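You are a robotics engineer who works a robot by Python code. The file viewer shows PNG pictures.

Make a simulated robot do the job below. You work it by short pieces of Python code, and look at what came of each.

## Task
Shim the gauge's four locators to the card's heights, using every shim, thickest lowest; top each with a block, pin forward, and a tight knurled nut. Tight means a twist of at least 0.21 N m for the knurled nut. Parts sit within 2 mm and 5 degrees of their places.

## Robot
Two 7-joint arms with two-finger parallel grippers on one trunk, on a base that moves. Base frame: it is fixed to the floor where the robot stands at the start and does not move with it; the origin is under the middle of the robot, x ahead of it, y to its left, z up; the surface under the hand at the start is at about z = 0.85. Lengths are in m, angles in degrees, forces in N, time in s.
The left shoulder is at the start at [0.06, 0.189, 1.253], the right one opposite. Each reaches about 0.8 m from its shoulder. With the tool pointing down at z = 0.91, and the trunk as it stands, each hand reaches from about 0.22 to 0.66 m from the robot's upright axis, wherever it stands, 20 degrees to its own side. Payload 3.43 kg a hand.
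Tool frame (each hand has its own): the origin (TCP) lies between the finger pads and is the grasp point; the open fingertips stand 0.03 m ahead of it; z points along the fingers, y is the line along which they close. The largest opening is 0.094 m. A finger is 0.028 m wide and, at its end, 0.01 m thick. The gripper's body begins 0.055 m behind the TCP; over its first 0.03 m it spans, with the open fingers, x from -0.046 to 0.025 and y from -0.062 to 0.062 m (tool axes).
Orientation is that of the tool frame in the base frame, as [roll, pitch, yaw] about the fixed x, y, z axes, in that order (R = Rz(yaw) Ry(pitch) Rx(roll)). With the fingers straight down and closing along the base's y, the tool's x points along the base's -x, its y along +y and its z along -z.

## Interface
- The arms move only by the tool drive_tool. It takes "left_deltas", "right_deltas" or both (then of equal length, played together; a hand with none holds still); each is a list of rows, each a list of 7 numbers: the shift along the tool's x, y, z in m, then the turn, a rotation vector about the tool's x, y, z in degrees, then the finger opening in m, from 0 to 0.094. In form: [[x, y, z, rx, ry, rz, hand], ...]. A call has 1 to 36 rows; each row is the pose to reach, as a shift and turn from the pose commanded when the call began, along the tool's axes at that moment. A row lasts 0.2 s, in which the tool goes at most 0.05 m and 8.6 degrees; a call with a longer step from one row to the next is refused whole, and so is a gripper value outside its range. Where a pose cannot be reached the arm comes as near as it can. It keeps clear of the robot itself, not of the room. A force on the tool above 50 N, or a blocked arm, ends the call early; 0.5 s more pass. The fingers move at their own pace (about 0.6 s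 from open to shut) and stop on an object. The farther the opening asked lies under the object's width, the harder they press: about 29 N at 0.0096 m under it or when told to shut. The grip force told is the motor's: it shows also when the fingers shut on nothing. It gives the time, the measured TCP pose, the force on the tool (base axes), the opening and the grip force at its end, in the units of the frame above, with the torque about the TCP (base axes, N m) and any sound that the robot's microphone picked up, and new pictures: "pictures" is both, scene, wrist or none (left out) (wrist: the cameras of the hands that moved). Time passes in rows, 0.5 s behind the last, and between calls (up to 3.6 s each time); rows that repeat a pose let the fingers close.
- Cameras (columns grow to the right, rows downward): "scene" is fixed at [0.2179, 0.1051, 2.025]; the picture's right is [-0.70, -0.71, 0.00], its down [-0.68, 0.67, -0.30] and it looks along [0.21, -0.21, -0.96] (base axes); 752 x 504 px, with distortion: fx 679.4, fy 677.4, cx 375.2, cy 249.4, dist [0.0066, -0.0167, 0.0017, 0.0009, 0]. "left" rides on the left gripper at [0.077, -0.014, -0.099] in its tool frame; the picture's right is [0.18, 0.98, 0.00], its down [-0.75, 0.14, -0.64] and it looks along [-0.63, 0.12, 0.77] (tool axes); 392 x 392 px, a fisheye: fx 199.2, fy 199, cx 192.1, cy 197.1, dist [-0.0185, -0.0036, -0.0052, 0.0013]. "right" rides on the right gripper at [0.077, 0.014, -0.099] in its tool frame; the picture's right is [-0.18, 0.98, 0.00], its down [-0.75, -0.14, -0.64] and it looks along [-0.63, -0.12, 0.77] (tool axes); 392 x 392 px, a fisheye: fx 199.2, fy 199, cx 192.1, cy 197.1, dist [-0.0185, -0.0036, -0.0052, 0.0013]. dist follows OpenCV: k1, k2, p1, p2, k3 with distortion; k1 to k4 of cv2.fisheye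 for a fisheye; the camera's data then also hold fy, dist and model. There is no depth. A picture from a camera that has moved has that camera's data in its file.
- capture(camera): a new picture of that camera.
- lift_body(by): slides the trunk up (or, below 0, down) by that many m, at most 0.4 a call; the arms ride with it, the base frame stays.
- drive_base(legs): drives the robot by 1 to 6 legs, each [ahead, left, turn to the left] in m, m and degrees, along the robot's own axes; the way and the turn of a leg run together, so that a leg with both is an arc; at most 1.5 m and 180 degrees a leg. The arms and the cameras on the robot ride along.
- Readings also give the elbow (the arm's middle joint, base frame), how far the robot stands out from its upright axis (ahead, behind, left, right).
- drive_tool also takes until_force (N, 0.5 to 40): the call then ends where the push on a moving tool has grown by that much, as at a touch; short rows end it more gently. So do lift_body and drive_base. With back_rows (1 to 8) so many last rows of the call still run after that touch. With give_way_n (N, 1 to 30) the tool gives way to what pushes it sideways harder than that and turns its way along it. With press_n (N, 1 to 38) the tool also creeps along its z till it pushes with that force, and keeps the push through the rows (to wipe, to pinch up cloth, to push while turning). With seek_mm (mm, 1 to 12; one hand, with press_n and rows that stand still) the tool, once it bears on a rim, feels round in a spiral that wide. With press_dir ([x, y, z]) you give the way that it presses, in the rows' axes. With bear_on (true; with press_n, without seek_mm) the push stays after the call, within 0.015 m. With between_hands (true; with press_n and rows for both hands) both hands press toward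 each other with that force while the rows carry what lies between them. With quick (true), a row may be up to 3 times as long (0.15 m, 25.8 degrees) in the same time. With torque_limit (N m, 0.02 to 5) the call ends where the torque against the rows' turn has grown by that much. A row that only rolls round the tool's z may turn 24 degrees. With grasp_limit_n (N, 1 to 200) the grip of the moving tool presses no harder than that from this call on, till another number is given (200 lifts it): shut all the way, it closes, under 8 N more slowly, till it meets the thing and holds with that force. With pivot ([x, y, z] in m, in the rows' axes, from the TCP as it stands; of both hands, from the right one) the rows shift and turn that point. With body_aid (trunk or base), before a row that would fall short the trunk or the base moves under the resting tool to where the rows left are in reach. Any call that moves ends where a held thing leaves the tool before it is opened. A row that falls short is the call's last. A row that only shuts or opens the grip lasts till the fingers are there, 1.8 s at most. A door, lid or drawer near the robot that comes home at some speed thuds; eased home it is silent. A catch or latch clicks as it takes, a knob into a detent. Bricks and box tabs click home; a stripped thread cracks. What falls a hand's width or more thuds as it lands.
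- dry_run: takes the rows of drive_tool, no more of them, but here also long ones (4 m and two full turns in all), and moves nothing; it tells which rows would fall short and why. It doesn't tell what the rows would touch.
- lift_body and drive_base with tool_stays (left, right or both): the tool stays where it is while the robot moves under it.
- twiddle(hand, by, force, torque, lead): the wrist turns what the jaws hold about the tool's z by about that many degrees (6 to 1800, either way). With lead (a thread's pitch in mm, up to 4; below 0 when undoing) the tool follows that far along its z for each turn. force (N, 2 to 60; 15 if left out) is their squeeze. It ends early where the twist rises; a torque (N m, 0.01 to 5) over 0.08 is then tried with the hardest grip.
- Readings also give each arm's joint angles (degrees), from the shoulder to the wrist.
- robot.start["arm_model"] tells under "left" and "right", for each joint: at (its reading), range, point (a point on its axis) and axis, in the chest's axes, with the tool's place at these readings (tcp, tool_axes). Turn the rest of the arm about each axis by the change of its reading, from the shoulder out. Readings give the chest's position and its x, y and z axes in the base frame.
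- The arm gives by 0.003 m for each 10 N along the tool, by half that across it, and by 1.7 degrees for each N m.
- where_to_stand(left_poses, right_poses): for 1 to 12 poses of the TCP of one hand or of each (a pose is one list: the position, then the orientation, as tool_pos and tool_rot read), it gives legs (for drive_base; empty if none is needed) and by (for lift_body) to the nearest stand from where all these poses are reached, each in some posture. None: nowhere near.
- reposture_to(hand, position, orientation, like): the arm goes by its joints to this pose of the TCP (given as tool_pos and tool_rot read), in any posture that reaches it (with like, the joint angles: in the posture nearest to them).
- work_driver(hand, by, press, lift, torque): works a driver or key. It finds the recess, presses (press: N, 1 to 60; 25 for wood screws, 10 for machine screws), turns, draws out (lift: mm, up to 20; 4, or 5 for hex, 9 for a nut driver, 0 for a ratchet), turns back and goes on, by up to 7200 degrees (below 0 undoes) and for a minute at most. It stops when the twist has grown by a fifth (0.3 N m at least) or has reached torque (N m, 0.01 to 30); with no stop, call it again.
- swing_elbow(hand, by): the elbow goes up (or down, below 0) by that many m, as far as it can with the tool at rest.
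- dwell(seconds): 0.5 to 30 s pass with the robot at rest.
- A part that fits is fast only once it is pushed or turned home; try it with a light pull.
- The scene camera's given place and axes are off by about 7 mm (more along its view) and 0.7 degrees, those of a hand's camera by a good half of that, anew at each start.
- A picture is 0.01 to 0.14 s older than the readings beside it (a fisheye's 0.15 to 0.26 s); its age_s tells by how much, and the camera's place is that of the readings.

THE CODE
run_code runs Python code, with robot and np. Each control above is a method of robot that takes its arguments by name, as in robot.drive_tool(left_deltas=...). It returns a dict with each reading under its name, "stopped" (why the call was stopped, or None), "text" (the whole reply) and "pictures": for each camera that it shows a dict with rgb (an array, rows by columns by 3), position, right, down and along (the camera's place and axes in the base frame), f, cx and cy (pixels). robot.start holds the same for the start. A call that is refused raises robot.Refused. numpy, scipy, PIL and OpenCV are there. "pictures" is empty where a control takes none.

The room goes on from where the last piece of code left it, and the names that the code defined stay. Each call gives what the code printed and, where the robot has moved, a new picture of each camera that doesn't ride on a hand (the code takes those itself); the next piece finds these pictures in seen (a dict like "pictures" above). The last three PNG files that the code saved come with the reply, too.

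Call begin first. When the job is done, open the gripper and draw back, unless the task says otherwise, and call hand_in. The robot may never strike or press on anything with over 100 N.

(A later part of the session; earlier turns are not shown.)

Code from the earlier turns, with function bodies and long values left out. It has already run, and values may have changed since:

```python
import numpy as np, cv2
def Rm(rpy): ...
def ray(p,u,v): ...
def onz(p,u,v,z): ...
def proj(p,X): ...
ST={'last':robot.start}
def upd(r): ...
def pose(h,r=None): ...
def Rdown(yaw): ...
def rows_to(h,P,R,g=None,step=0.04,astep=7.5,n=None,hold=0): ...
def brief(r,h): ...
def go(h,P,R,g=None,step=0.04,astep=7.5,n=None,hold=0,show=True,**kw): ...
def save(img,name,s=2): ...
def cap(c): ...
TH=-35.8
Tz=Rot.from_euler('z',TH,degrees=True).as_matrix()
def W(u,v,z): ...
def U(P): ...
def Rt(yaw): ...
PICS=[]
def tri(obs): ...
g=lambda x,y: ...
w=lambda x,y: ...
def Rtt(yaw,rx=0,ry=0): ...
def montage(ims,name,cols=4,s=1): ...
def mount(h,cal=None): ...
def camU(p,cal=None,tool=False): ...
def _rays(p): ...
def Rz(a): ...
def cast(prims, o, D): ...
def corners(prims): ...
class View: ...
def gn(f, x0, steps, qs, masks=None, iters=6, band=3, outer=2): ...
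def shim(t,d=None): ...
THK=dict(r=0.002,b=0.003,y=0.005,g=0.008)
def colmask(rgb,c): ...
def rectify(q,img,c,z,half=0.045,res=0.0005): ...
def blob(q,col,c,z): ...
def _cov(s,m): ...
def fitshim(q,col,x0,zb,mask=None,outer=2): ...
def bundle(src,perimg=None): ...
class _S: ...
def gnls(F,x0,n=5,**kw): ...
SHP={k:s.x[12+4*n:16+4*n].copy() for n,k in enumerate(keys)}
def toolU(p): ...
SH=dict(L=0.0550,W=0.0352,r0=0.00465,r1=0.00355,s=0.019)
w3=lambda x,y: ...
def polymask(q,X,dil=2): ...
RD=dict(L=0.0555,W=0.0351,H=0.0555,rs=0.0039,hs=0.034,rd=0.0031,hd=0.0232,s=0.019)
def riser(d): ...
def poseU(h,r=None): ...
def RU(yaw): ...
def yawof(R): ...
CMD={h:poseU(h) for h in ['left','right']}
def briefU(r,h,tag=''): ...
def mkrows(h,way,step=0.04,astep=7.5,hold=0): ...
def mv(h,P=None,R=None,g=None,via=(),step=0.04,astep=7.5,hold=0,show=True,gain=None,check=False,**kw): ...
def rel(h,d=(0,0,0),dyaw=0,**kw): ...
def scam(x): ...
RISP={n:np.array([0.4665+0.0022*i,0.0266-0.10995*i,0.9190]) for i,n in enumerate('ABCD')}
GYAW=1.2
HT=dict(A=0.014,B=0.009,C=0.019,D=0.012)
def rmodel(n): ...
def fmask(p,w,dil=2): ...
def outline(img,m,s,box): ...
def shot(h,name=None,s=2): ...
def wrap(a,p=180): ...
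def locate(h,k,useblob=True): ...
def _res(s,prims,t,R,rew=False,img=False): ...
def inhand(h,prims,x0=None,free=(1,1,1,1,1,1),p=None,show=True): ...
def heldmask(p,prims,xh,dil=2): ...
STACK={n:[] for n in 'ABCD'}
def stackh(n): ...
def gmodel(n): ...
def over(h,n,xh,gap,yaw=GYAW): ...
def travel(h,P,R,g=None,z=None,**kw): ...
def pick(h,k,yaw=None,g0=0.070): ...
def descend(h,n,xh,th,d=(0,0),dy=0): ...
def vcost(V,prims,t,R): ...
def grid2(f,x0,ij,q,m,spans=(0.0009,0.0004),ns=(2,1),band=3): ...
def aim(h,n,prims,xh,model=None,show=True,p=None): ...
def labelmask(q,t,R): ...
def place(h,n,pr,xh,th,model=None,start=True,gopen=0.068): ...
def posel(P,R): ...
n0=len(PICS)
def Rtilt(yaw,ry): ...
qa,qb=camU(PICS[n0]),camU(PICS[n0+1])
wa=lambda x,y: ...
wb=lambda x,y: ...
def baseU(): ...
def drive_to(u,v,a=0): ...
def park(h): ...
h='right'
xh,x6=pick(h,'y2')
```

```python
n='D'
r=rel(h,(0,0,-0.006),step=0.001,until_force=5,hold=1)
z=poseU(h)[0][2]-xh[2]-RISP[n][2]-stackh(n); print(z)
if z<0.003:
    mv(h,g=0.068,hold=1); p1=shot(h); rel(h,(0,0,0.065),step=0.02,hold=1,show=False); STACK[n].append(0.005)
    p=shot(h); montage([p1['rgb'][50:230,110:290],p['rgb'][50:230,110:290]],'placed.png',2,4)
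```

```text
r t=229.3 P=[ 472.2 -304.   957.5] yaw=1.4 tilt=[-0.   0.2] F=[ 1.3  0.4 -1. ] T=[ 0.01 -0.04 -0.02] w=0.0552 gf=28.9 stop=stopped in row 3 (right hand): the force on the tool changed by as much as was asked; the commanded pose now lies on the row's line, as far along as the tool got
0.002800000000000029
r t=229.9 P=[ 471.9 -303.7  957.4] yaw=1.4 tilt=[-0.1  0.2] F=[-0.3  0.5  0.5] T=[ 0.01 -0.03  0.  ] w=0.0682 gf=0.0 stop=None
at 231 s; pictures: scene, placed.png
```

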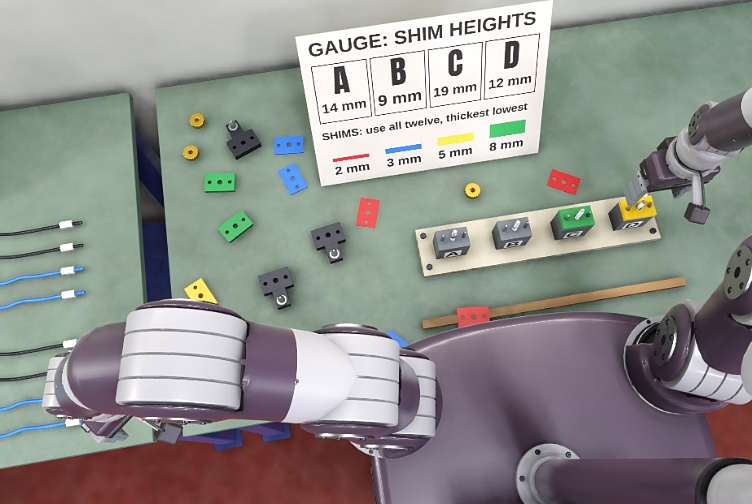

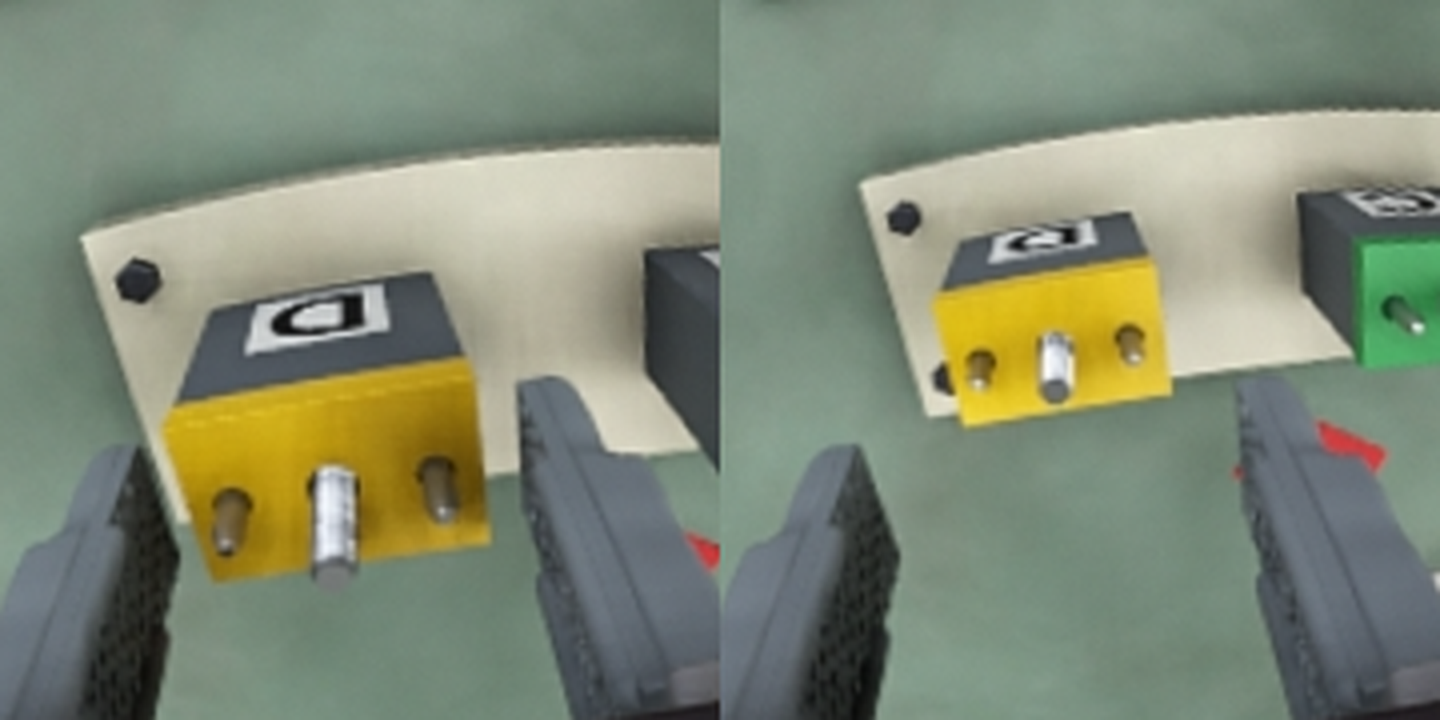

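```python
def frontview(h,n,dv=0,yaw=0,du=-0.075,z=0.985,ry=-20):
    R=Rtilt(yaw,ry); P=np.array([RISP[n][0]+du,RISP[n][1]+dv,z])
    travel(h,P,R,g=0.094,hold=2,show=False); return shot(h)
def stackfit(p,n):
    q=camU(p); t0=RISP[n]; m=fmask(p,p['w'])|labelmask(q,t0,Rz(GYAW))
    def f(x,i):
        P=rmodel(n)+[('box',(-SH['W']/2+x[4],-SH['L']/2,0),(SH['W']/2+x[4],SH['L']/2,x[3]),[])]
        return P,x[:3],Rz(GYAW)
    x,Vs=gn(f,[*t0,stackh(n),0],[2e-4,2e-4,3e-4,3e-4,0],[q],[m],outer=3)
    print(n,'dev',((x[:3]-t0)*1e3).round(2),'stack',round(x[3]*1e3,2),Vs[0].rms)
    return Vs[0].res(*f(x,0),img=True)
try:
    p=frontview(h,'D',du=-0.03,z=0.995,ry=-10,dv=-0.02)
    save(p['rgb'][60:260,100:300],'a.png',5); save(stackfit(p,'D'),'m.png',4)
except RuntimeError as e: print(e)
```

```text
D dev [0.62 0.14 0.28] stack 9.71 13.872375917795118
at 233 s; pictures: scene, a.png, m.png
```

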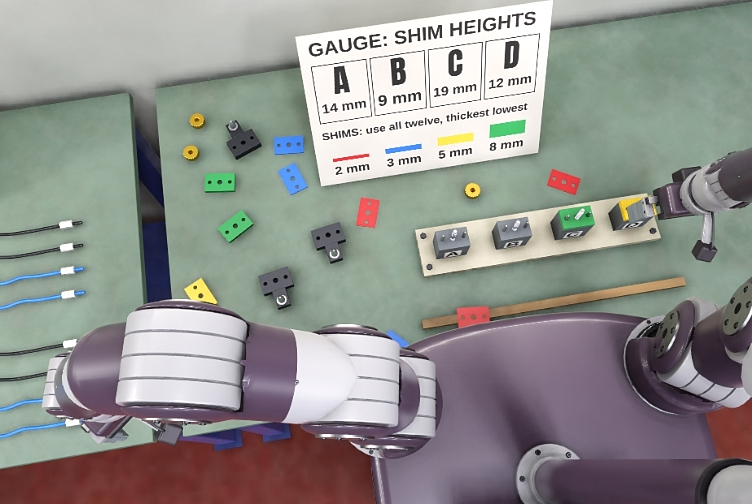

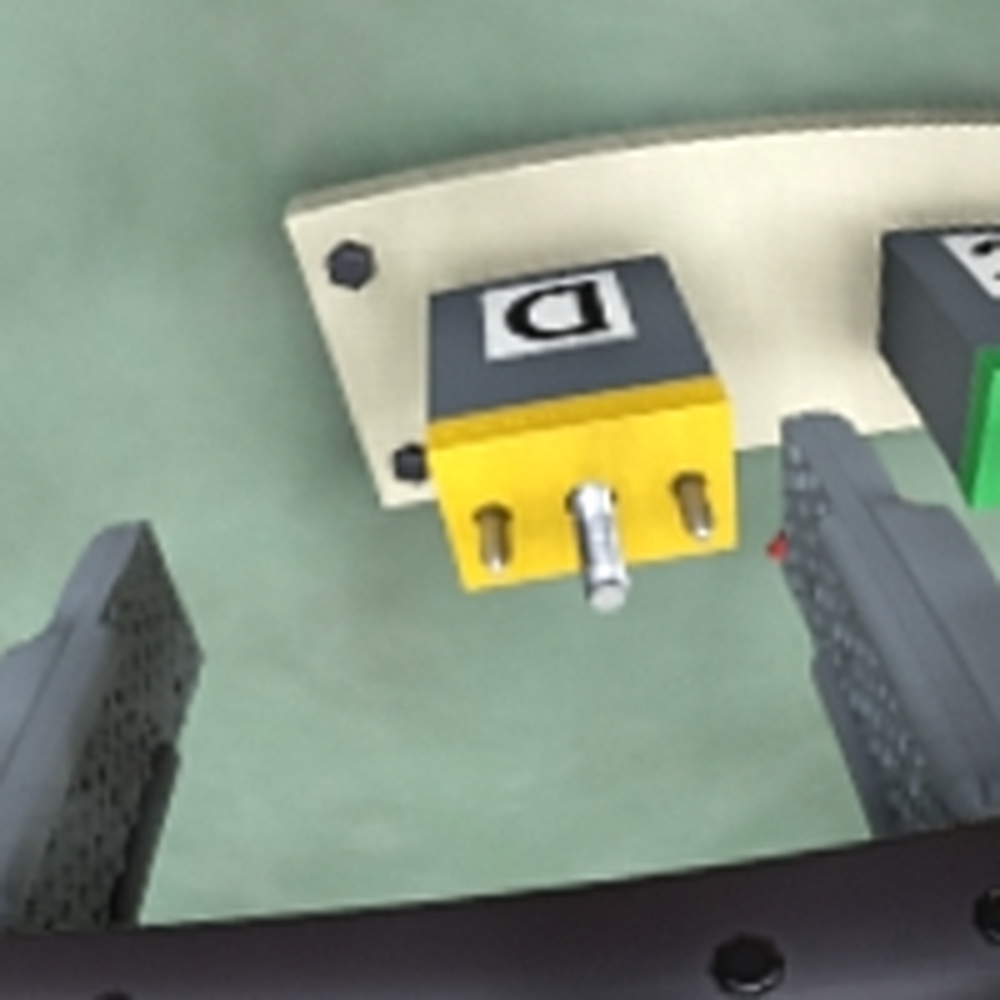

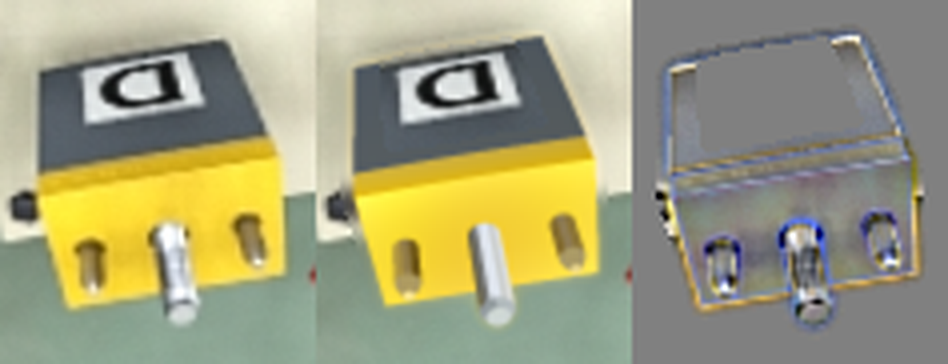

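```python
RD['H']=0.0575
for n_ in RISP: RISP[n_][2]=0.9200
def pick(h,k,yaw=None,g0=0.070,touch=2.5):
    c=SHP[k]; yaw=c[3] if yaw is None else yaw
    travel(h,(c[0],c[1],0.94),RU(yaw),g=g0,hold=2)
    d,dy,im1=locate(h,k); assert np.linalg.norm(d[:2])<0.012 and abs(dy)<8
    zt=poseU(h)[0][2]
    r=rel(h,(d[0],d[1],0.888-zt),dy,step=0.005,hold=1,show=False,until_force=6); assert not r['stopped']
    d,dy,im2=locate(h,k,False); assert np.linalg.norm(d[:2])<0.0045
    r=rel(h,(d[0]*.8,d[1]*.8,-0.014),dy,step=0.001,until_force=touch)
    z=poseU(h)[0][2]; assert r['stopped'] and abs(z-0.880)<0.003,z
    if THK[k[0]]<0.004: r=rel(h,(0,0,-0.0006),show=False)
    r=mv(h,g=0.044,hold=3); assert 0.051<r[h+'_gripper_width']<0.057
    r=rel(h,(0,0,0.03),step=0.01,hold=1); assert 0.051<r[h+'_gripper_width']<0.057
    pr=shim(THK[k[0]])
    x6,im3,p=inhand(h,pr); xh,im4,p=inhand(h,pr,free=(1,1,0,0,0,1),p=p)
    montage([im2,im4],'pick.png',1,3); xh[5]*=0.3
    return xh,x6
travel(h,(0.50,-0.27,1.04),RU(-15),show=False)
xh,x6=pick(h,'r2')
```

```text
r t=236.3 P=[ 571.3 -214.6  939.6] yaw=-29.4 tilt=[0.2 0.1] F=[ 0.6 -1.2  0. ] T=[-0.01  0.01  0.01] w=0.0703 gf=0.0 stop=None
 locate r2: off=[-4.13  1.25] dyaw=-0.28 scale=0.998 rms=5.6
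 locate r2: off=[ 1.36 -0.06] dyaw=0.12 scale=1.001 rms=6.0
r t=242.0 P=[ 566.  -213.2  881.5] yaw=-29.8 tilt=[-0. -0.] F=[-0.4 -0.7  0.3] T=[-0.02  0.02 -0.02] w=0.0703 gf=0.0 stop=stopped in row 10 (right hand): the force on the tool changed by as much as was asked; the commanded pose now lies on the row's line, as far along as the tool got
r t=243.5 P=[ 565.8 -213.2  881.2] yaw=-29.8 tilt=[-0. -0.] F=[ 0.3 -0.2  0.8] T=[ 0.02 -0.02 -0.01] w=0.0549 gf=28.9 stop=None
r t=244.5 P=[ 566.1 -212.7  910.3] yaw=-29.8 tilt=[ 0.  -0.1] F=[ 0.5 -0.9 -0.3] T=[-0.01  0.02 -0.02] w=0.0549 gf=28.8 stop=None
 inhand [-0.47  0.5  28.39] [-0.02  0.98  0.18] rms 6.0
 inhand [-1.48  0.27 30.  ] [0.   0.   0.16] rms 6.1
at 245 s; pictures: scene, pick.png
```

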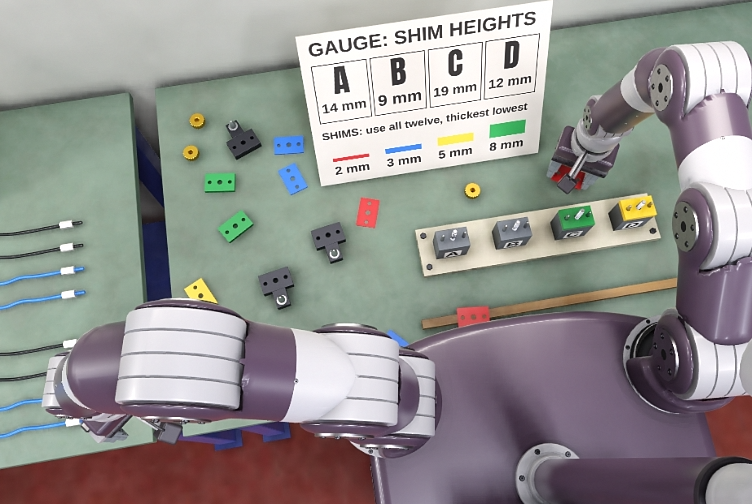

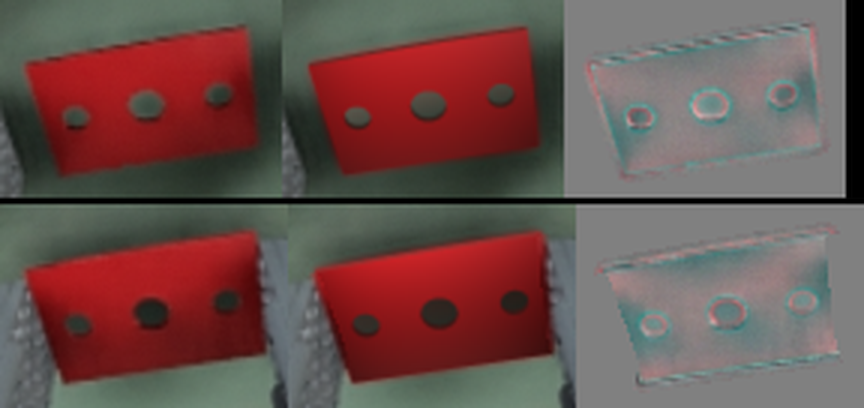

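```python
import inspect
def place(h,n,pr,xh,th,model=None,start=True,gopen=0.068):
    tip=RISP[n][2]+HT[n]+0.025
    gap=lambda: poseU(h)[0][2]-xh[2]-tip
    bot=lambda: poseU(h)[0][2]-xh[2]-RISP[n][2]-stackh(n)
    P,R=over(h,n,xh,0.014)
    if start: travel(h,P+[0,0,0.015],R,show=False)
    else: rel(h,(0,0,0.025-gap()),show=False)
    mv(h,P,R,step=0.01,hold=1,show=False)
    for dz in (0.005,0.005):
        d,dy,im,p=aim(h,n,pr,xh,model); assert np.linalg.norm(d[:2])<0.006
        rel(h,(d[0]*.9,d[1]*.9,-dz),dy*.6,step=0.003,hold=1,show=False)
    ok=False
    for tr in range(3):
        if tr==0 or bot()>0.016:
            d,dy,im,p=aim(h,n,pr,xh,model); save(im,'aim.png',3); assert np.linalg.norm(d[:2])<0.005
        else: d=d*0; dy=0
        lat=np.linalg.norm(d[:2])
        if lat>0.0012 or tr>0:
            r=rel(h,(d[0]*.9,d[1]*.9,0),dy*.6,hold=1,show=False); d=d*0; dy=0
        r=rel(h,(d[0]*.7,d[1]*.7,-max(gap()+0.006,0.005)),dy*.6,step=0.002,until_force=4,hold=1,show=False)
        if not r['stopped']:
            r=rel(h,(0,0,-bot()-0.004),step=0.002,until_force=4,hold=1,show=False)
        briefU(r,h); z=bot(); print(' bottom over seat %.1f mm, over tip %.1f'%(z*1e3,gap()*1e3))
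        ok=bool(-0.0022<z<0.0026 and r['stopped'])
        if ok: break
    if ok:
        mv(h,g=gopen,hold=1,show=False); rel(h,(0,0,0.065),step=0.02,hold=1,show=False); STACK[n].append(th)
    p=shot(h); save(p['rgb'][50:230,110:290],'placed.png',4)
    print(' placed' if ok else ' NOT SEATED',STACK)
    return ok
xh[0]=-0.0013; xh[2]=0.0297
place(h,'D',shim(0.002),xh,0.002)
```

```text
aim D: d=[  0.2   -0.71 -50.55] riser dev=[ 0.15 -0.62] dyaw=0.12 tilt=[0.22 0.01] rms=11.1
 aim D: d=[ -1.08   0.44 -45.79] riser dev=[-0.72 -0.52] dyaw=0.08 tilt=[0.17 0.01] rms=11.6
 aim D: d=[ -0.37   0.11 -40.23] riser dev=[-1.68 -0.6 ] dyaw=0.04 tilt=[0.24 0.04] rms=9.9
r t=253.3 P=[ 471.2 -304.3  960.1] yaw=1.1 tilt=[-0.2 -0.1] F=[ 2.   0.3 -0.1] T=[-0.02 -0.02  0.03] w=0.0549 gf=29.2 stop=stopped in row 13 (right hand): the force on the tool changed by as much as was asked; the commanded pose now lies on the row's line, as far along as the tool got
 bottom over seat 0.4 mm, over tip -26.6
 placed {'A': [], 'B': [], 'C': [0.008], 'D': [0.005, 0.005, 0.002]}
at 256 s; pictures: scene, aim.png, placed.png
```

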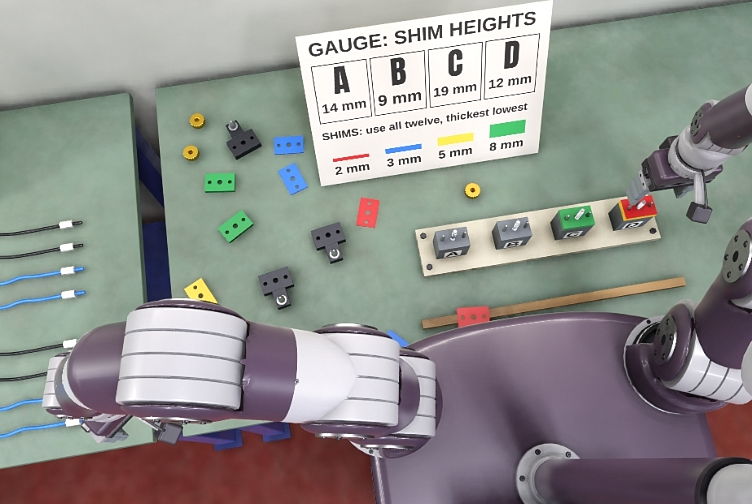

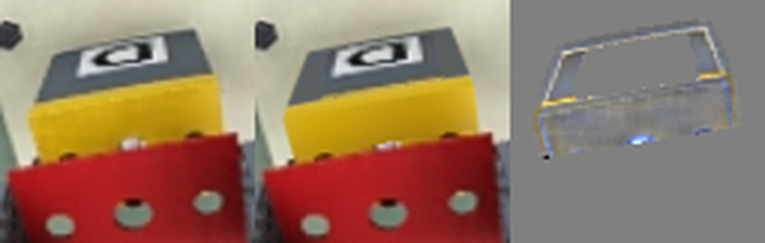

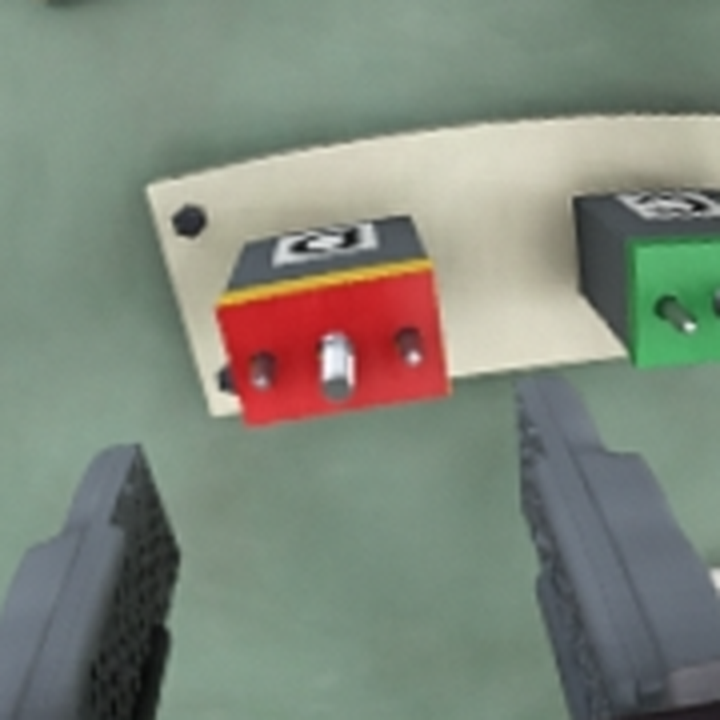

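```python
RD['H']=0.056
park('right')
h='left'
xh,x6=pick(h,'g2')
```

```text
l t=261.0 P=[569.7 409.7 940.3] yaw=33.0 tilt=[0.3 0.2] F=[0.6 0.3 0.2] T=[-0.02  0.02  0.01] w=0.0699 gf=0.0 stop=None
 locate g2: off=[-3.12  0.34] dyaw=-0.43 scale=1.013 rms=4.4
 locate g2: off=[-0.16 -2.45] dyaw=0.19 scale=0.994 rms=5.5
l t=266.3 P=[567.1 408.4 879.7] yaw=32.5 tilt=[0.1 0.1] F=[1.  0.3 0.6] T=[ 0.02 -0.02 -0.04] w=0.0699 gf=0.0 stop=stopped in row 10 (left hand): the force on the tool changed by as much as was asked; the commanded pose now lies on the row's line, as far along as the tool got
l t=267.4 P=[567.1 408.4 879.7] yaw=32.5 tilt=[-0.  0.] F=[-0.9  0.7  0.2] T=[ 0.03 -0.    0.  ] w=0.0553 gf=28.7 stop=None
l t=268.6 P=[567.2 409.6 910.6] yaw=32.5 tilt=[-0.  0.] F=[-0.4 -0.  -1.6] T=[-0.02  0.02 -0.01] w=0.0553 gf=28.9 stop=None
 inhand [-0.38  0.41 29.84] [ 0.82 -1.62  0.41] rms 4.3
 inhand [-0.4   0.35 30.  ] [0.   0.   0.01] rms 4.5
at 269 s; pictures: scene, pick.png
```

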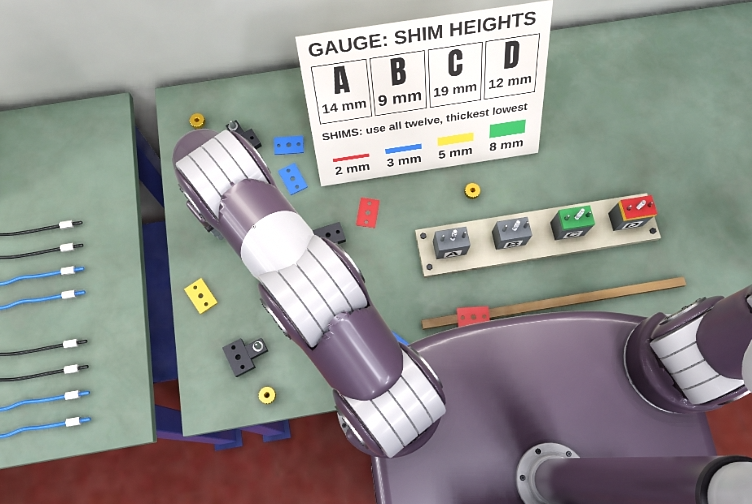

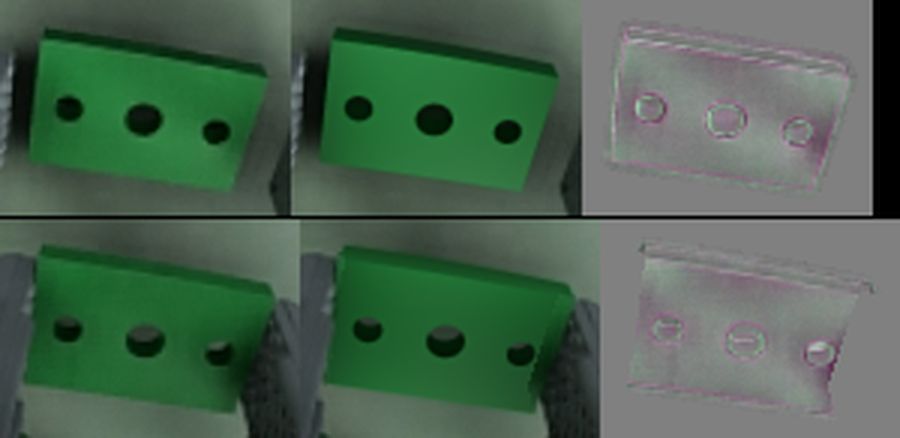

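```python
place(h,'C',shim(0.008),xh,0.008)
```

```text
aim C: d=[  0.34  -0.25 -57.22] riser dev=[0.11 0.68] dyaw=0.33 tilt=[-0.04  0.08] rms=6.6
 aim C: d=[ -0.77  -0.31 -53.52] riser dev=[-0.24  0.15] dyaw=-0.26 tilt=[0.02 0.2 ] rms=7.2
 aim C: d=[ -0.75  -0.65 -47.71] riser dev=[-1.26 -0.56] dyaw=-0.20 tilt=[0.04 0.23] rms=6.4
l t=281.0 P=[ 469.6 -194.1  958.5] yaw=1.4 tilt=[0.1 0.1] F=[ 0.5  0.5 -0.1] T=[ 0.02 -0.05  0.01] w=0.0553 gf=28.7 stop=stopped in row 18 (left hand): the force on the tool changed by as much as was asked; the commanded pose now lies on the row's line, as far along as the tool got
 bottom over seat 0.5 mm, over tip -35.5
 placed {'A': [], 'B': [], 'C': [0.008, 0.008], 'D': [0.005, 0.005, 0.002]}
at 283 s; pictures: scene, aim.png, placed.png
```

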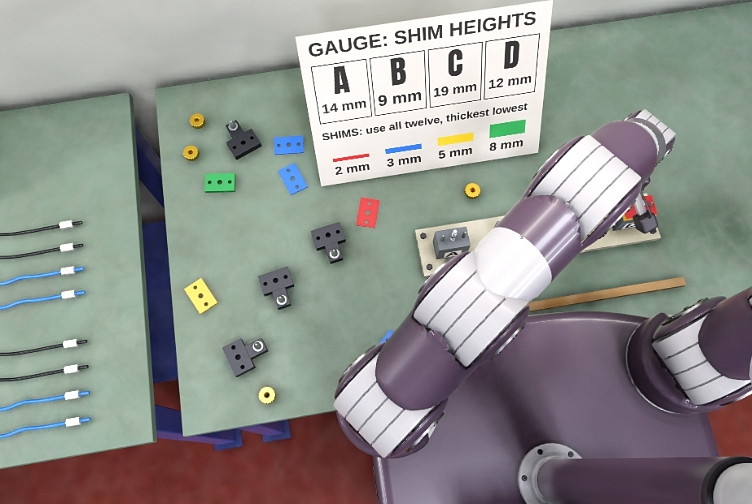

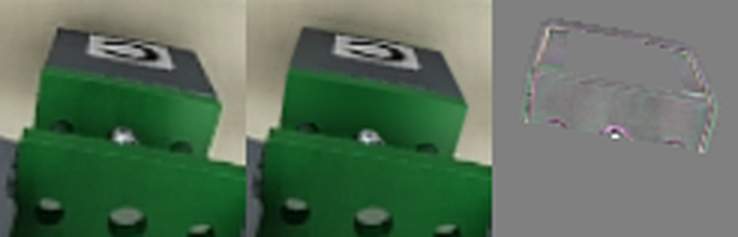

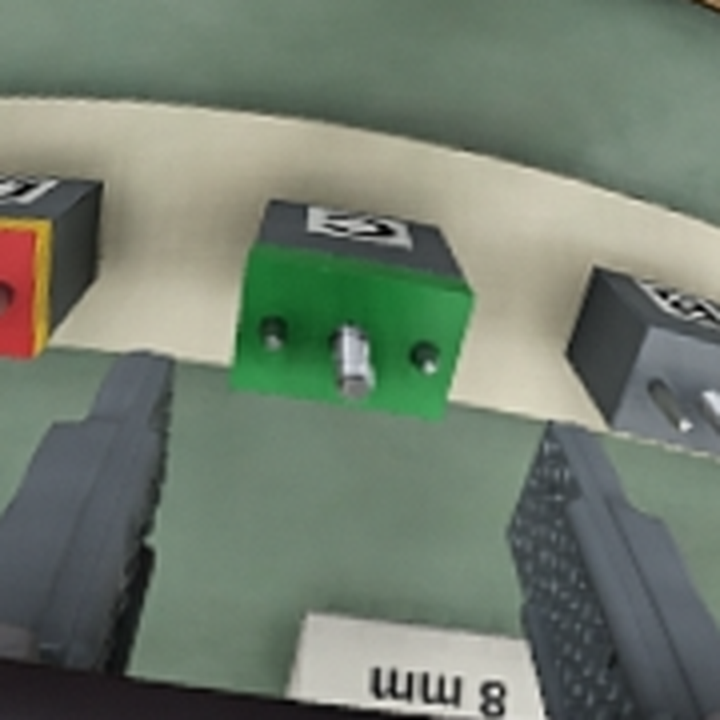

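```python
xh,x6=pick(h,'y1')
assert abs(x6[2]-0.03)<0.002 and np.abs(x6[3:]).max()<3.5
place(h,'B',shim(0.005),xh,0.005)
```

```text
l t=288.3 P=[444.1 481.6 940.8] yaw=-62.8 tilt=[ 0.1 -0.2] F=[-0.1  0.9  0.2] T=[0.04 0.   0.  ] w=0.0698 gf=0.1 stop=None
 locate y1: off=[1.26 1.02] dyaw=0.17 scale=1.023 rms=7.4
 locate y1: off=[-0.94  1.5 ] dyaw=-0.00 scale=1.006 rms=6.6
l t=293.5 P=[445.3 482.5 880.8] yaw=-62.8 tilt=[ 0.1 -0.2] F=[ 0.2 -0.7 -0.4] T=[ 0.01  0.01 -0.01] w=0.0698 gf=0.1 stop=stopped in row 11 (left hand): the force on the tool changed by as much as was asked; the commanded pose now lies on the row's line, as far along as the tool got
l t=294.7 P=[445.5 481.7 880. ] yaw=-62.8 tilt=[ 0.  -0.1] F=[-1.  0.  1.] T=[0.06 0.02 0.02] w=0.0553 gf=29.1 stop=None
l t=295.7 P=[446.3 481.3 911.3] yaw=-62.8 tilt=[ 0.1 -0.2] F=[-0.4 -0.3 -0.7] T=[0.02 0.   0.03] w=0.0553 gf=29.4 stop=None
 inhand [ 1.02  0.18 29.27] [ 0.4  -0.45  0.31] rms 9.0
 inhand [ 0.69  0.23 30.  ] [0.   0.   0.18] rms 9.1
 aim B: d=[ -0.59   0.9  -46.5 ] riser dev=[-0.23  0.44] dyaw=0.04 tilt=[-0.01  0.25] rms=6.5
 aim B: d=[ -0.98  -0.53 -42.25] riser dev=[-0.36  0.53] dyaw=0.00 tilt=[-0.01  0.24] rms=7.3
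 aim B: d=[  0.44  -1.27 -37.05] riser dev=[-0.11 -0.89] dyaw=0.06 tilt=[-0.01  0.21] rms=4.6
l t=308.2 P=[467.4 -83.4 950.6] yaw=1.1 tilt=[-0.   0.3] F=[ 0.1  0.2 -0.3] T=[-0.04  0.01  0.  ] w=0.0553 gf=29.1 stop=stopped in row 17 (left hand): the force on the tool changed by as much as was asked; the commanded pose now lies on the row's line, as far along as the tool got
 bottom over seat 0.6 mm, over tip -33.4
 placed {'A': [], 'B': [0.005], 'C': [0.008, 0.008], 'D': [0.005, 0.005, 0.002]}
at 310 s; pictures: scene, pick.png, aim.png, placed.png
```

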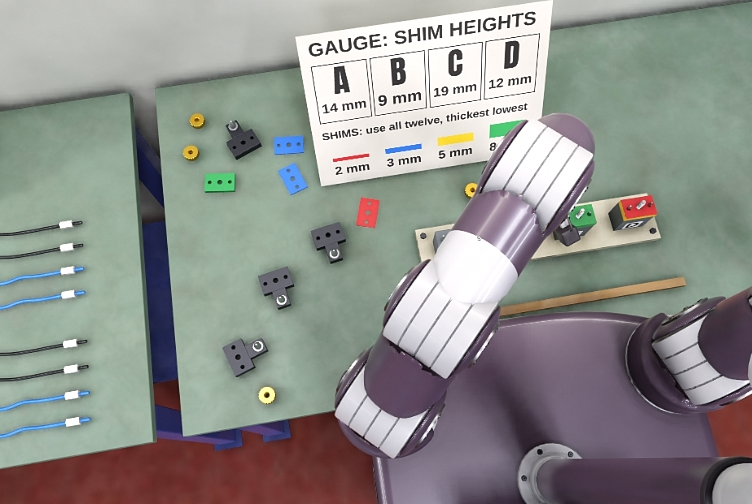

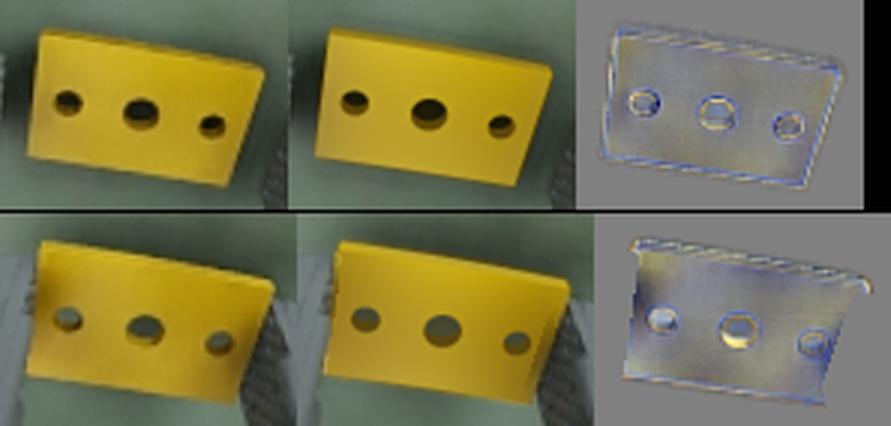

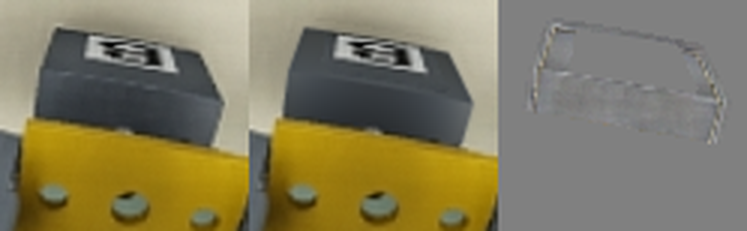

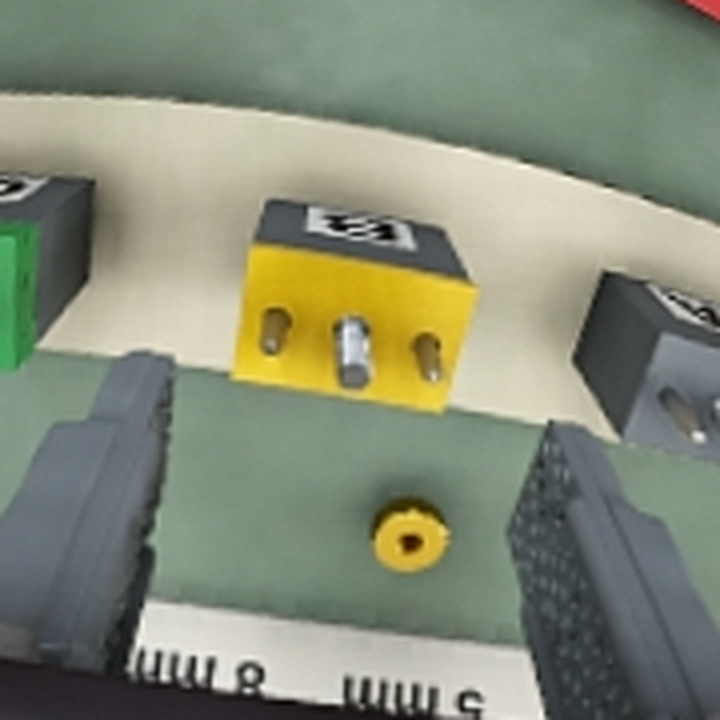

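```python
xh,x6=pick(h,'r1',g0=0.067)
assert abs(x6[2]-0.03)<0.0025 and np.abs(x6[3:]).max()<3.5
xh[0]+=0.0002; xh[2]=0.0297
place(h,'B',shim(0.002),xh,0.002)
```

```text
l t=313.4 P=[562.9 161.5 939.5] yaw=73.0 tilt=[ 0.1 -0.1] F=[-0.  -1.4  0.4] T=[ 0.04  0.05 -0.01] w=0.0674 gf=0.1 stop=None
 locate r1: off=[-1.23  0.16] dyaw=-0.15 scale=0.993 rms=6.3
 locate r1: off=[-1.29 -0.35] dyaw=-0.13 scale=0.997 rms=6.6
l t=318.7 P=[560.9 162.6 880.4] yaw=73.1 tilt=[ 0. -0.] F=[0.6 0.5 2.4] T=[-0.01  0.05  0.  ] w=0.0673 gf=0.0 stop=stopped in row 11 (left hand): the force on the tool changed by as much as was asked; the commanded pose now lies on the row's line, as far along as the tool got
l t=320.2 P=[560.9 162.7 880.4] yaw=72.3 tilt=[-0.  0.] F=[ 0.4 -0.8  2.7] T=[-0.03  0.01 -0.01] w=0.0548 gf=29.3 stop=None
l t=321.2 P=[559.4 162.7 908.4] yaw=72.3 tilt=[-0.1  0. ] F=[-0.3 -0.1 -0.7] T=[-0.03  0.04  0.01] w=0.0548 gf=28.4 stop=None
 inhand [ 0.14  0.21 29.59] [0.92 0.46 0.44] rms 6.5
 inhand [-0.08  0.21 30.  ] [ 0.    0.   -0.04] rms 6.6
 aim B: d=[ -1.98  -0.3  -48.45] riser dev=[-1.6  -0.07] dyaw=-0.15 tilt=[0.02 0.09] rms=12.7
 aim B: d=[  0.21   0.55 -42.33] riser dev=[-1.02 -0.3 ] dyaw=-0.09 tilt=[0.08 0.03] rms=7.6
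 aim B: d=[ 1.680e+00 -2.000e-02 -3.816e+01] riser dev=[-0.41 -0.6 ] dyaw=-0.14 tilt=[0.06 0.05] rms=7.8
l t=332.1 P=[468.7 -83.5 955.2] yaw=1.4 tilt=[0.1 0. ] F=[-0.6  0.5  0.3] T=[-0.02  0.02  0.04] w=0.0548 gf=28.9 stop=stopped in row 14 (left hand): the force on the tool changed by as much as was asked; the commanded pose now lies on the row's line, as far along as the tool got
 bottom over seat 0.5 mm, over tip -28.5
 placed {'A': [], 'B': [0.005, 0.002], 'C': [0.008, 0.008], 'D': [0.005, 0.005, 0.002]}
at 334 s; pictures: scene, pick.png, aim.png, placed.png
```

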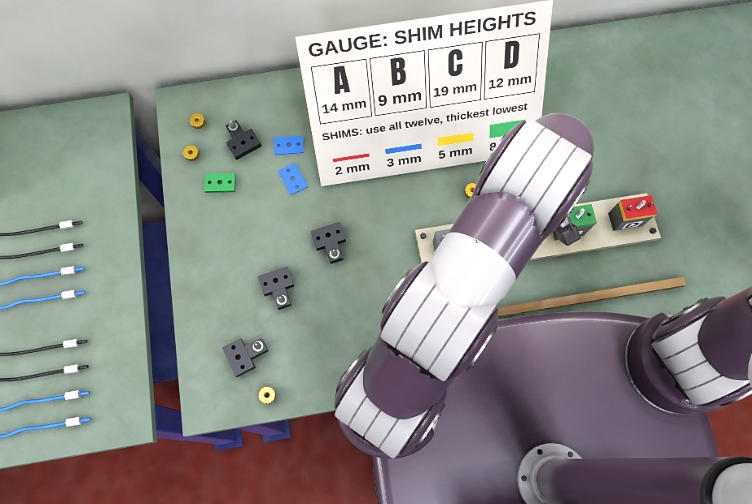

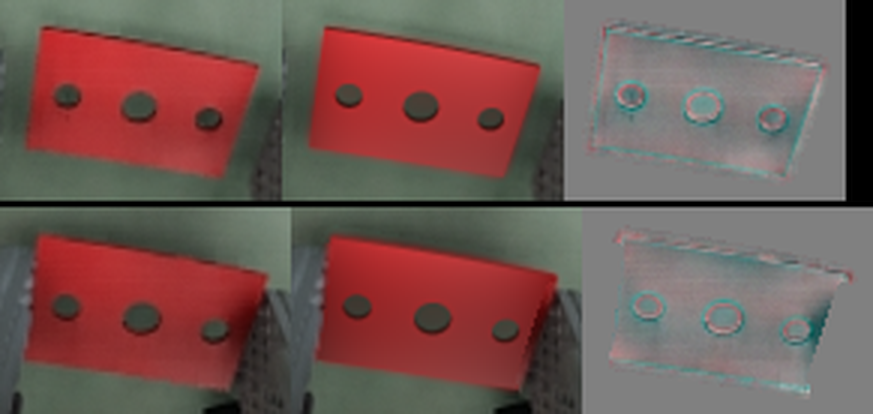

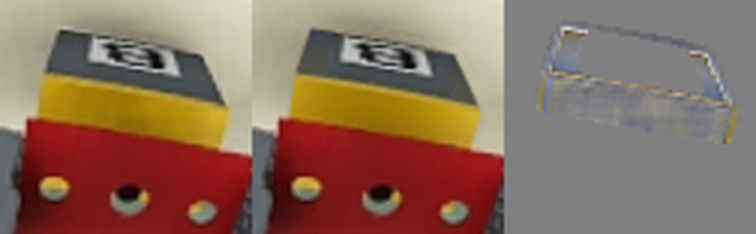

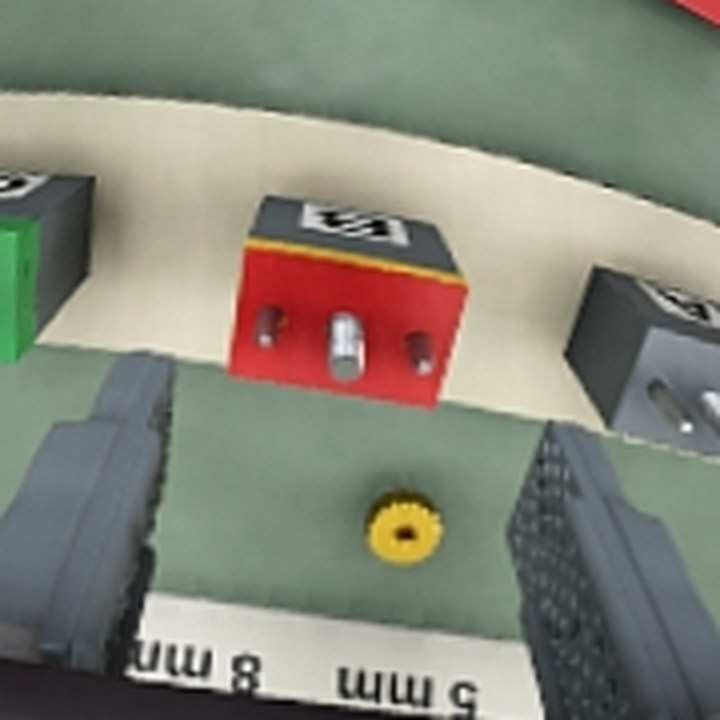

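```python
n0=len(PICS)
travel(h,(0.55,0.30,1.04),RU(-30),g=0.094,hold=2,show=False); shot(h)
travel(h,(0.62,0.37,1.04),RU(-70),hold=2,show=False); shot(h)
travel(h,(0.65,0.43,1.0),RU(-50),hold=2,show=False,z=1.0); shot(h)
montage([p['rgb'][:290] for p in PICS[n0:]],'m.png',2,2.5)
```

```text
at 339 s; pictures: scene, m.png
```

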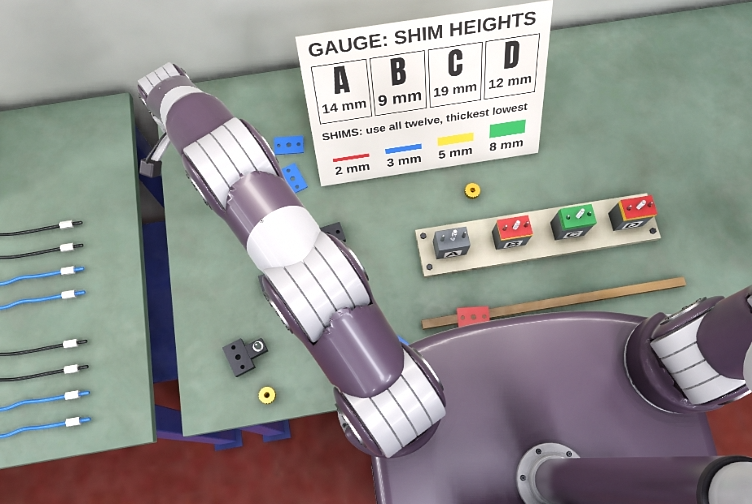

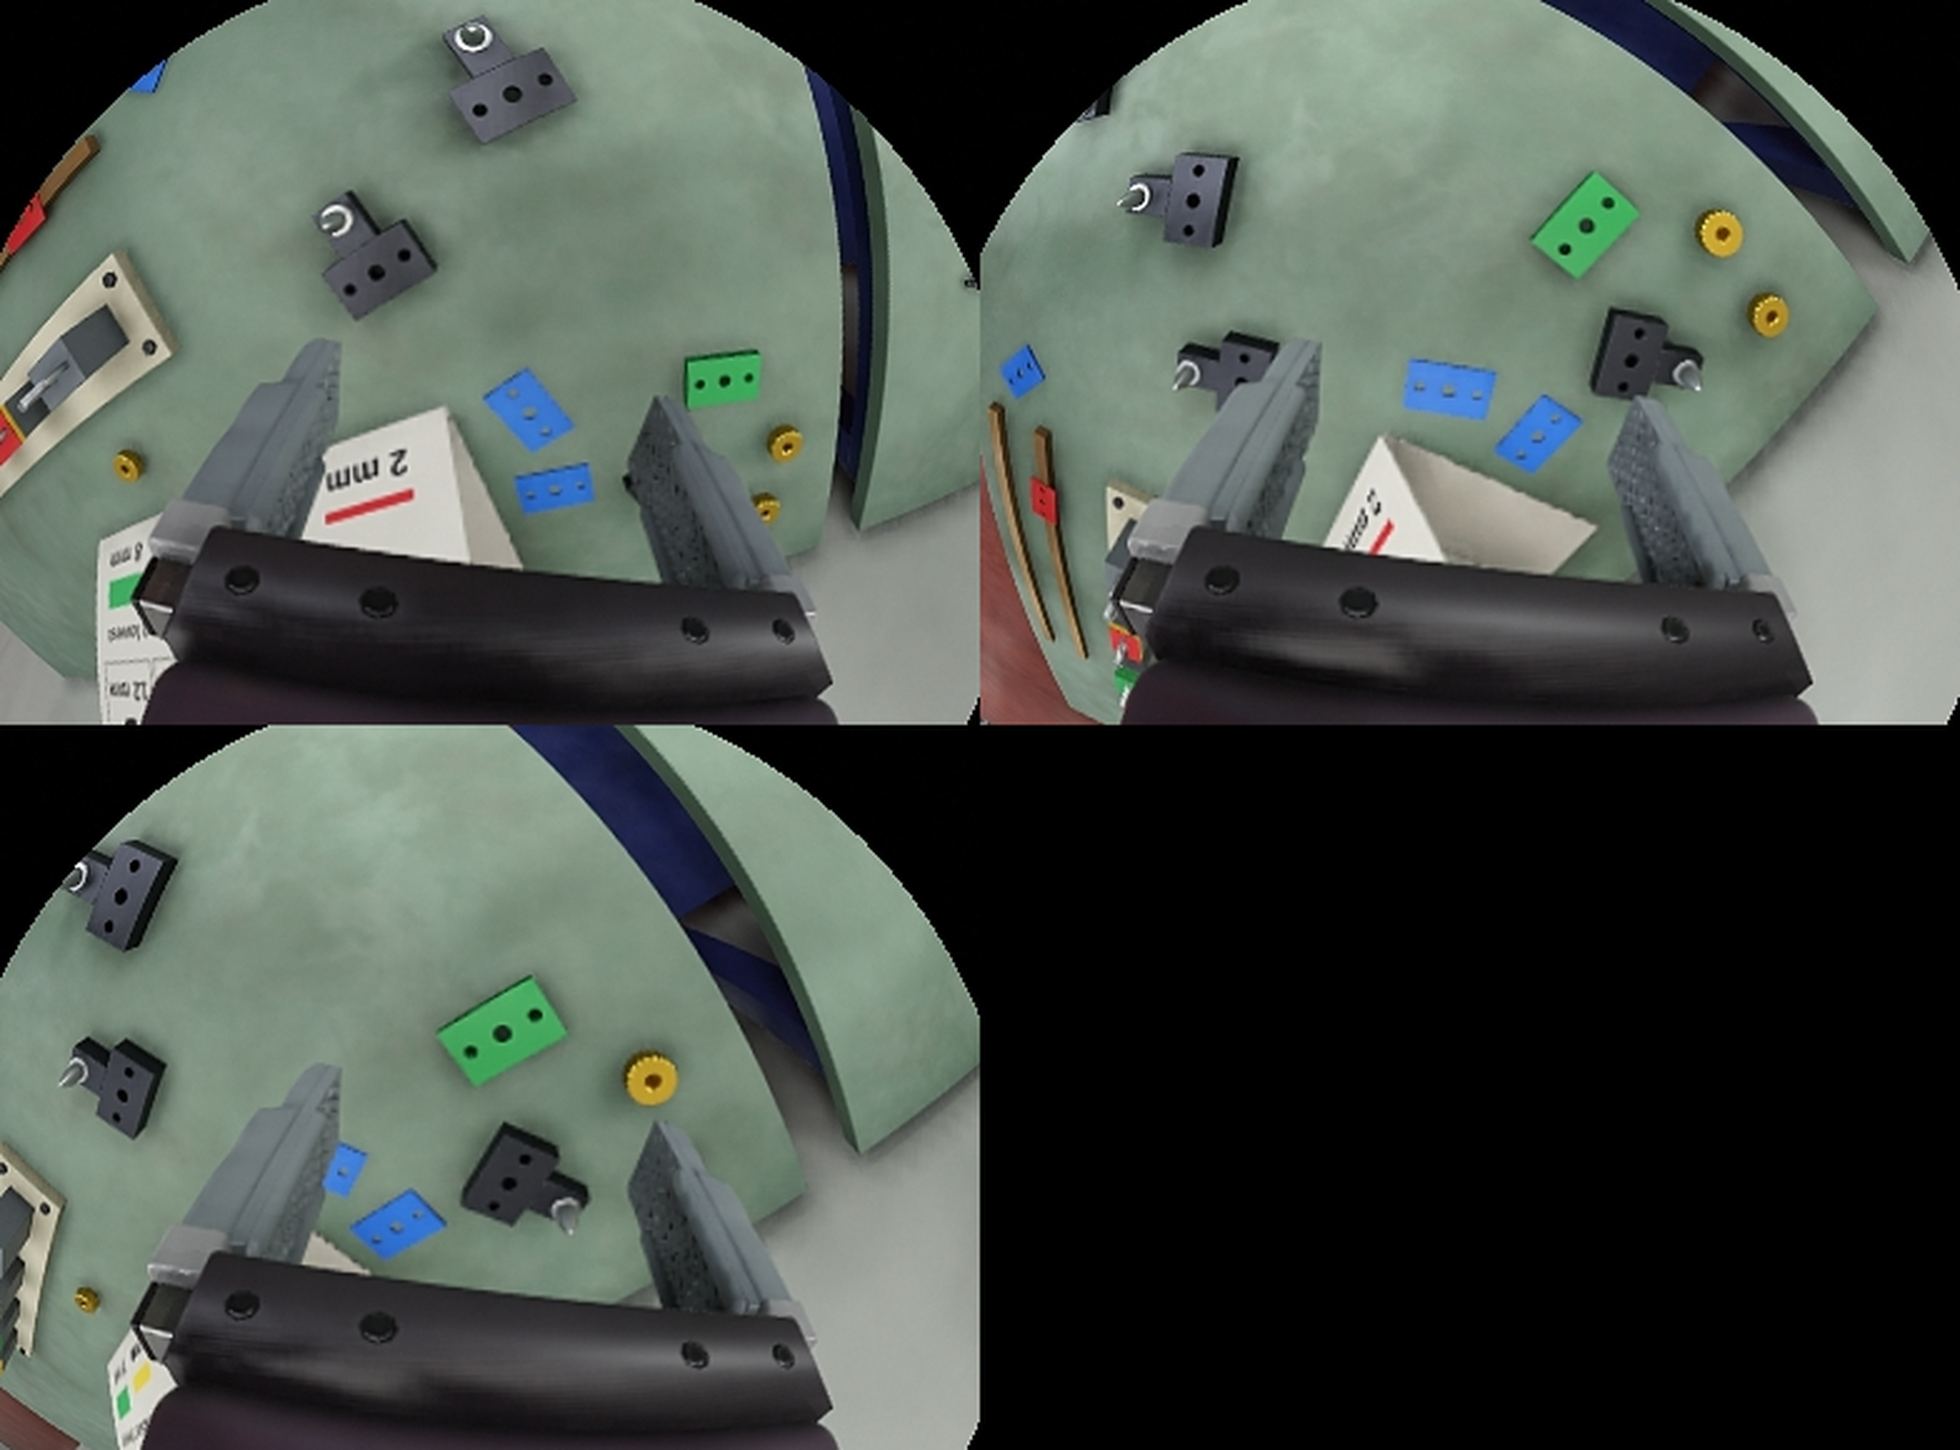

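```python
qa,qb=camU(PICS[n0]),camU(PICS[n0+1])
print(tri([(qa,*wa(446,405)),(qb,*wb(1385,434))]))
print('foot',onz(qb,*wb(1597,527),0.851).round(4),onz(qb,*wb(1385,434),0.851).round(4),onz(qa,*wa(523,567),0.851).round(4))
for pa in [(456,480),(469,562)]:
    d=ray(qa,*wa(*pa)); o=qa['position']; print('edge',(o+d*(0.243-o[1])/d[1]).round(4))
d=ray(qb,*wb(1445,560)); o=qb['position']; print('edge',(o+d*(0.243-o[1])/d[1]).round(4))
xh,x6=pick(h,'g1')
assert abs(x6[2]-0.03)<0.002 and np.abs(x6[3:]).max()<3.5
travel(h,(0.52,0.38,1.03),RU(0),show=False)
place(h,'A',shim(0.008),xh,0.008)
```

```text
(array([0.62710162, 0.24309836, 0.85406398]), [array([-0.2,  0.5]), array([-0.2, -0.5])])
foot [0.8196 0.2449 0.851 ] [0.6283 0.2402 0.851 ] [0.8022 0.2462 0.851 ]
edge [0.6528 0.243  0.9024]
edge [0.6788 0.243  0.948 ]
edge [0.6776 0.243  0.9484]
l t=342.2 P=[660.2 430.4 938.4] yaw=-6.6 tilt=[-0.2 -0.1] F=[-0.1 -0.2  0.7] T=[0.   0.01 0.02] w=0.0698 gf=0.0 stop=None
 locate g1: off=[-0.67  0.17] dyaw=-0.11 scale=1.006 rms=4.4
 locate g1: off=[0.39 0.95] dyaw=-0.04 scale=0.999 rms=4.1
l t=347.6 P=[658.6 431.2 880.1] yaw=-6.6 tilt=[-0.2 -0.1] F=[ 1.2 -0.6  1.2] T=[-0.01  0.02 -0.01] w=0.0698 gf=0.1 stop=stopped in row 11 (left hand): the force on the tool changed by as much as was asked; the commanded pose now lies on the row's line, as far along as the tool got
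l t=348.8 P=[659.2 430.2 880.3] yaw=-6.6 tilt=[-0.2 -0.1] F=[-0.3  0.1  0.3] T=[-0.02 -0.03 -0.03] w=0.0555 gf=29.2 stop=None
l t=349.8 P=[658.7 431.4 910.7] yaw=-6.6 tilt=[-0.2 -0.1] F=[ 0.6 -0.5 -0.9] T=[0.02 0.   0.  ] w=0.0555 gf=29.5 stop=None
 inhand [-0.79  0.29 30.14] [ 0.62 -1.97  0.  ] rms 3.8
 inhand [-0.75  0.22 30.  ] [ 0.   0.  -0.4] rms 4.0
 aim A: d=[ -0.9    1.47 -54.53] riser dev=[0.41 0.34] dyaw=0.00 tilt=[ 0.   -0.02] rms=7.2
 aim A: d=[ -1.22  -0.08 -47.87] riser dev=[-2.17  0.71] dyaw=-0.07 tilt=[-0.01  0.06] rms=9.9
 aim A: d=[ -0.22  -0.66 -43.29] riser dev=[-1.52 -0.61] dyaw=-0.04 tilt=[0.   0.04] rms=6.9
l t=362.9 P=[465.7  26.4 951. ] yaw=1.4 tilt=[-0.   0.1] F=[-0.8 -0.7 -1. ] T=[-0.06 -0.    0.  ] w=0.0555 gf=29.0 stop=stopped in row 19 (left hand): the force on the tool changed by as much as was asked; the commanded pose now lies on the row's line, as far along as the tool got
 bottom over seat 1.0 mm, over tip -38.0
 placed {'A': [0.008], 'B': [0.005, 0.002], 'C': [0.008, 0.008], 'D': [0.005, 0.005, 0.002]}
at 365 s; pictures: scene, pick.png, aim.png, placed.png
```

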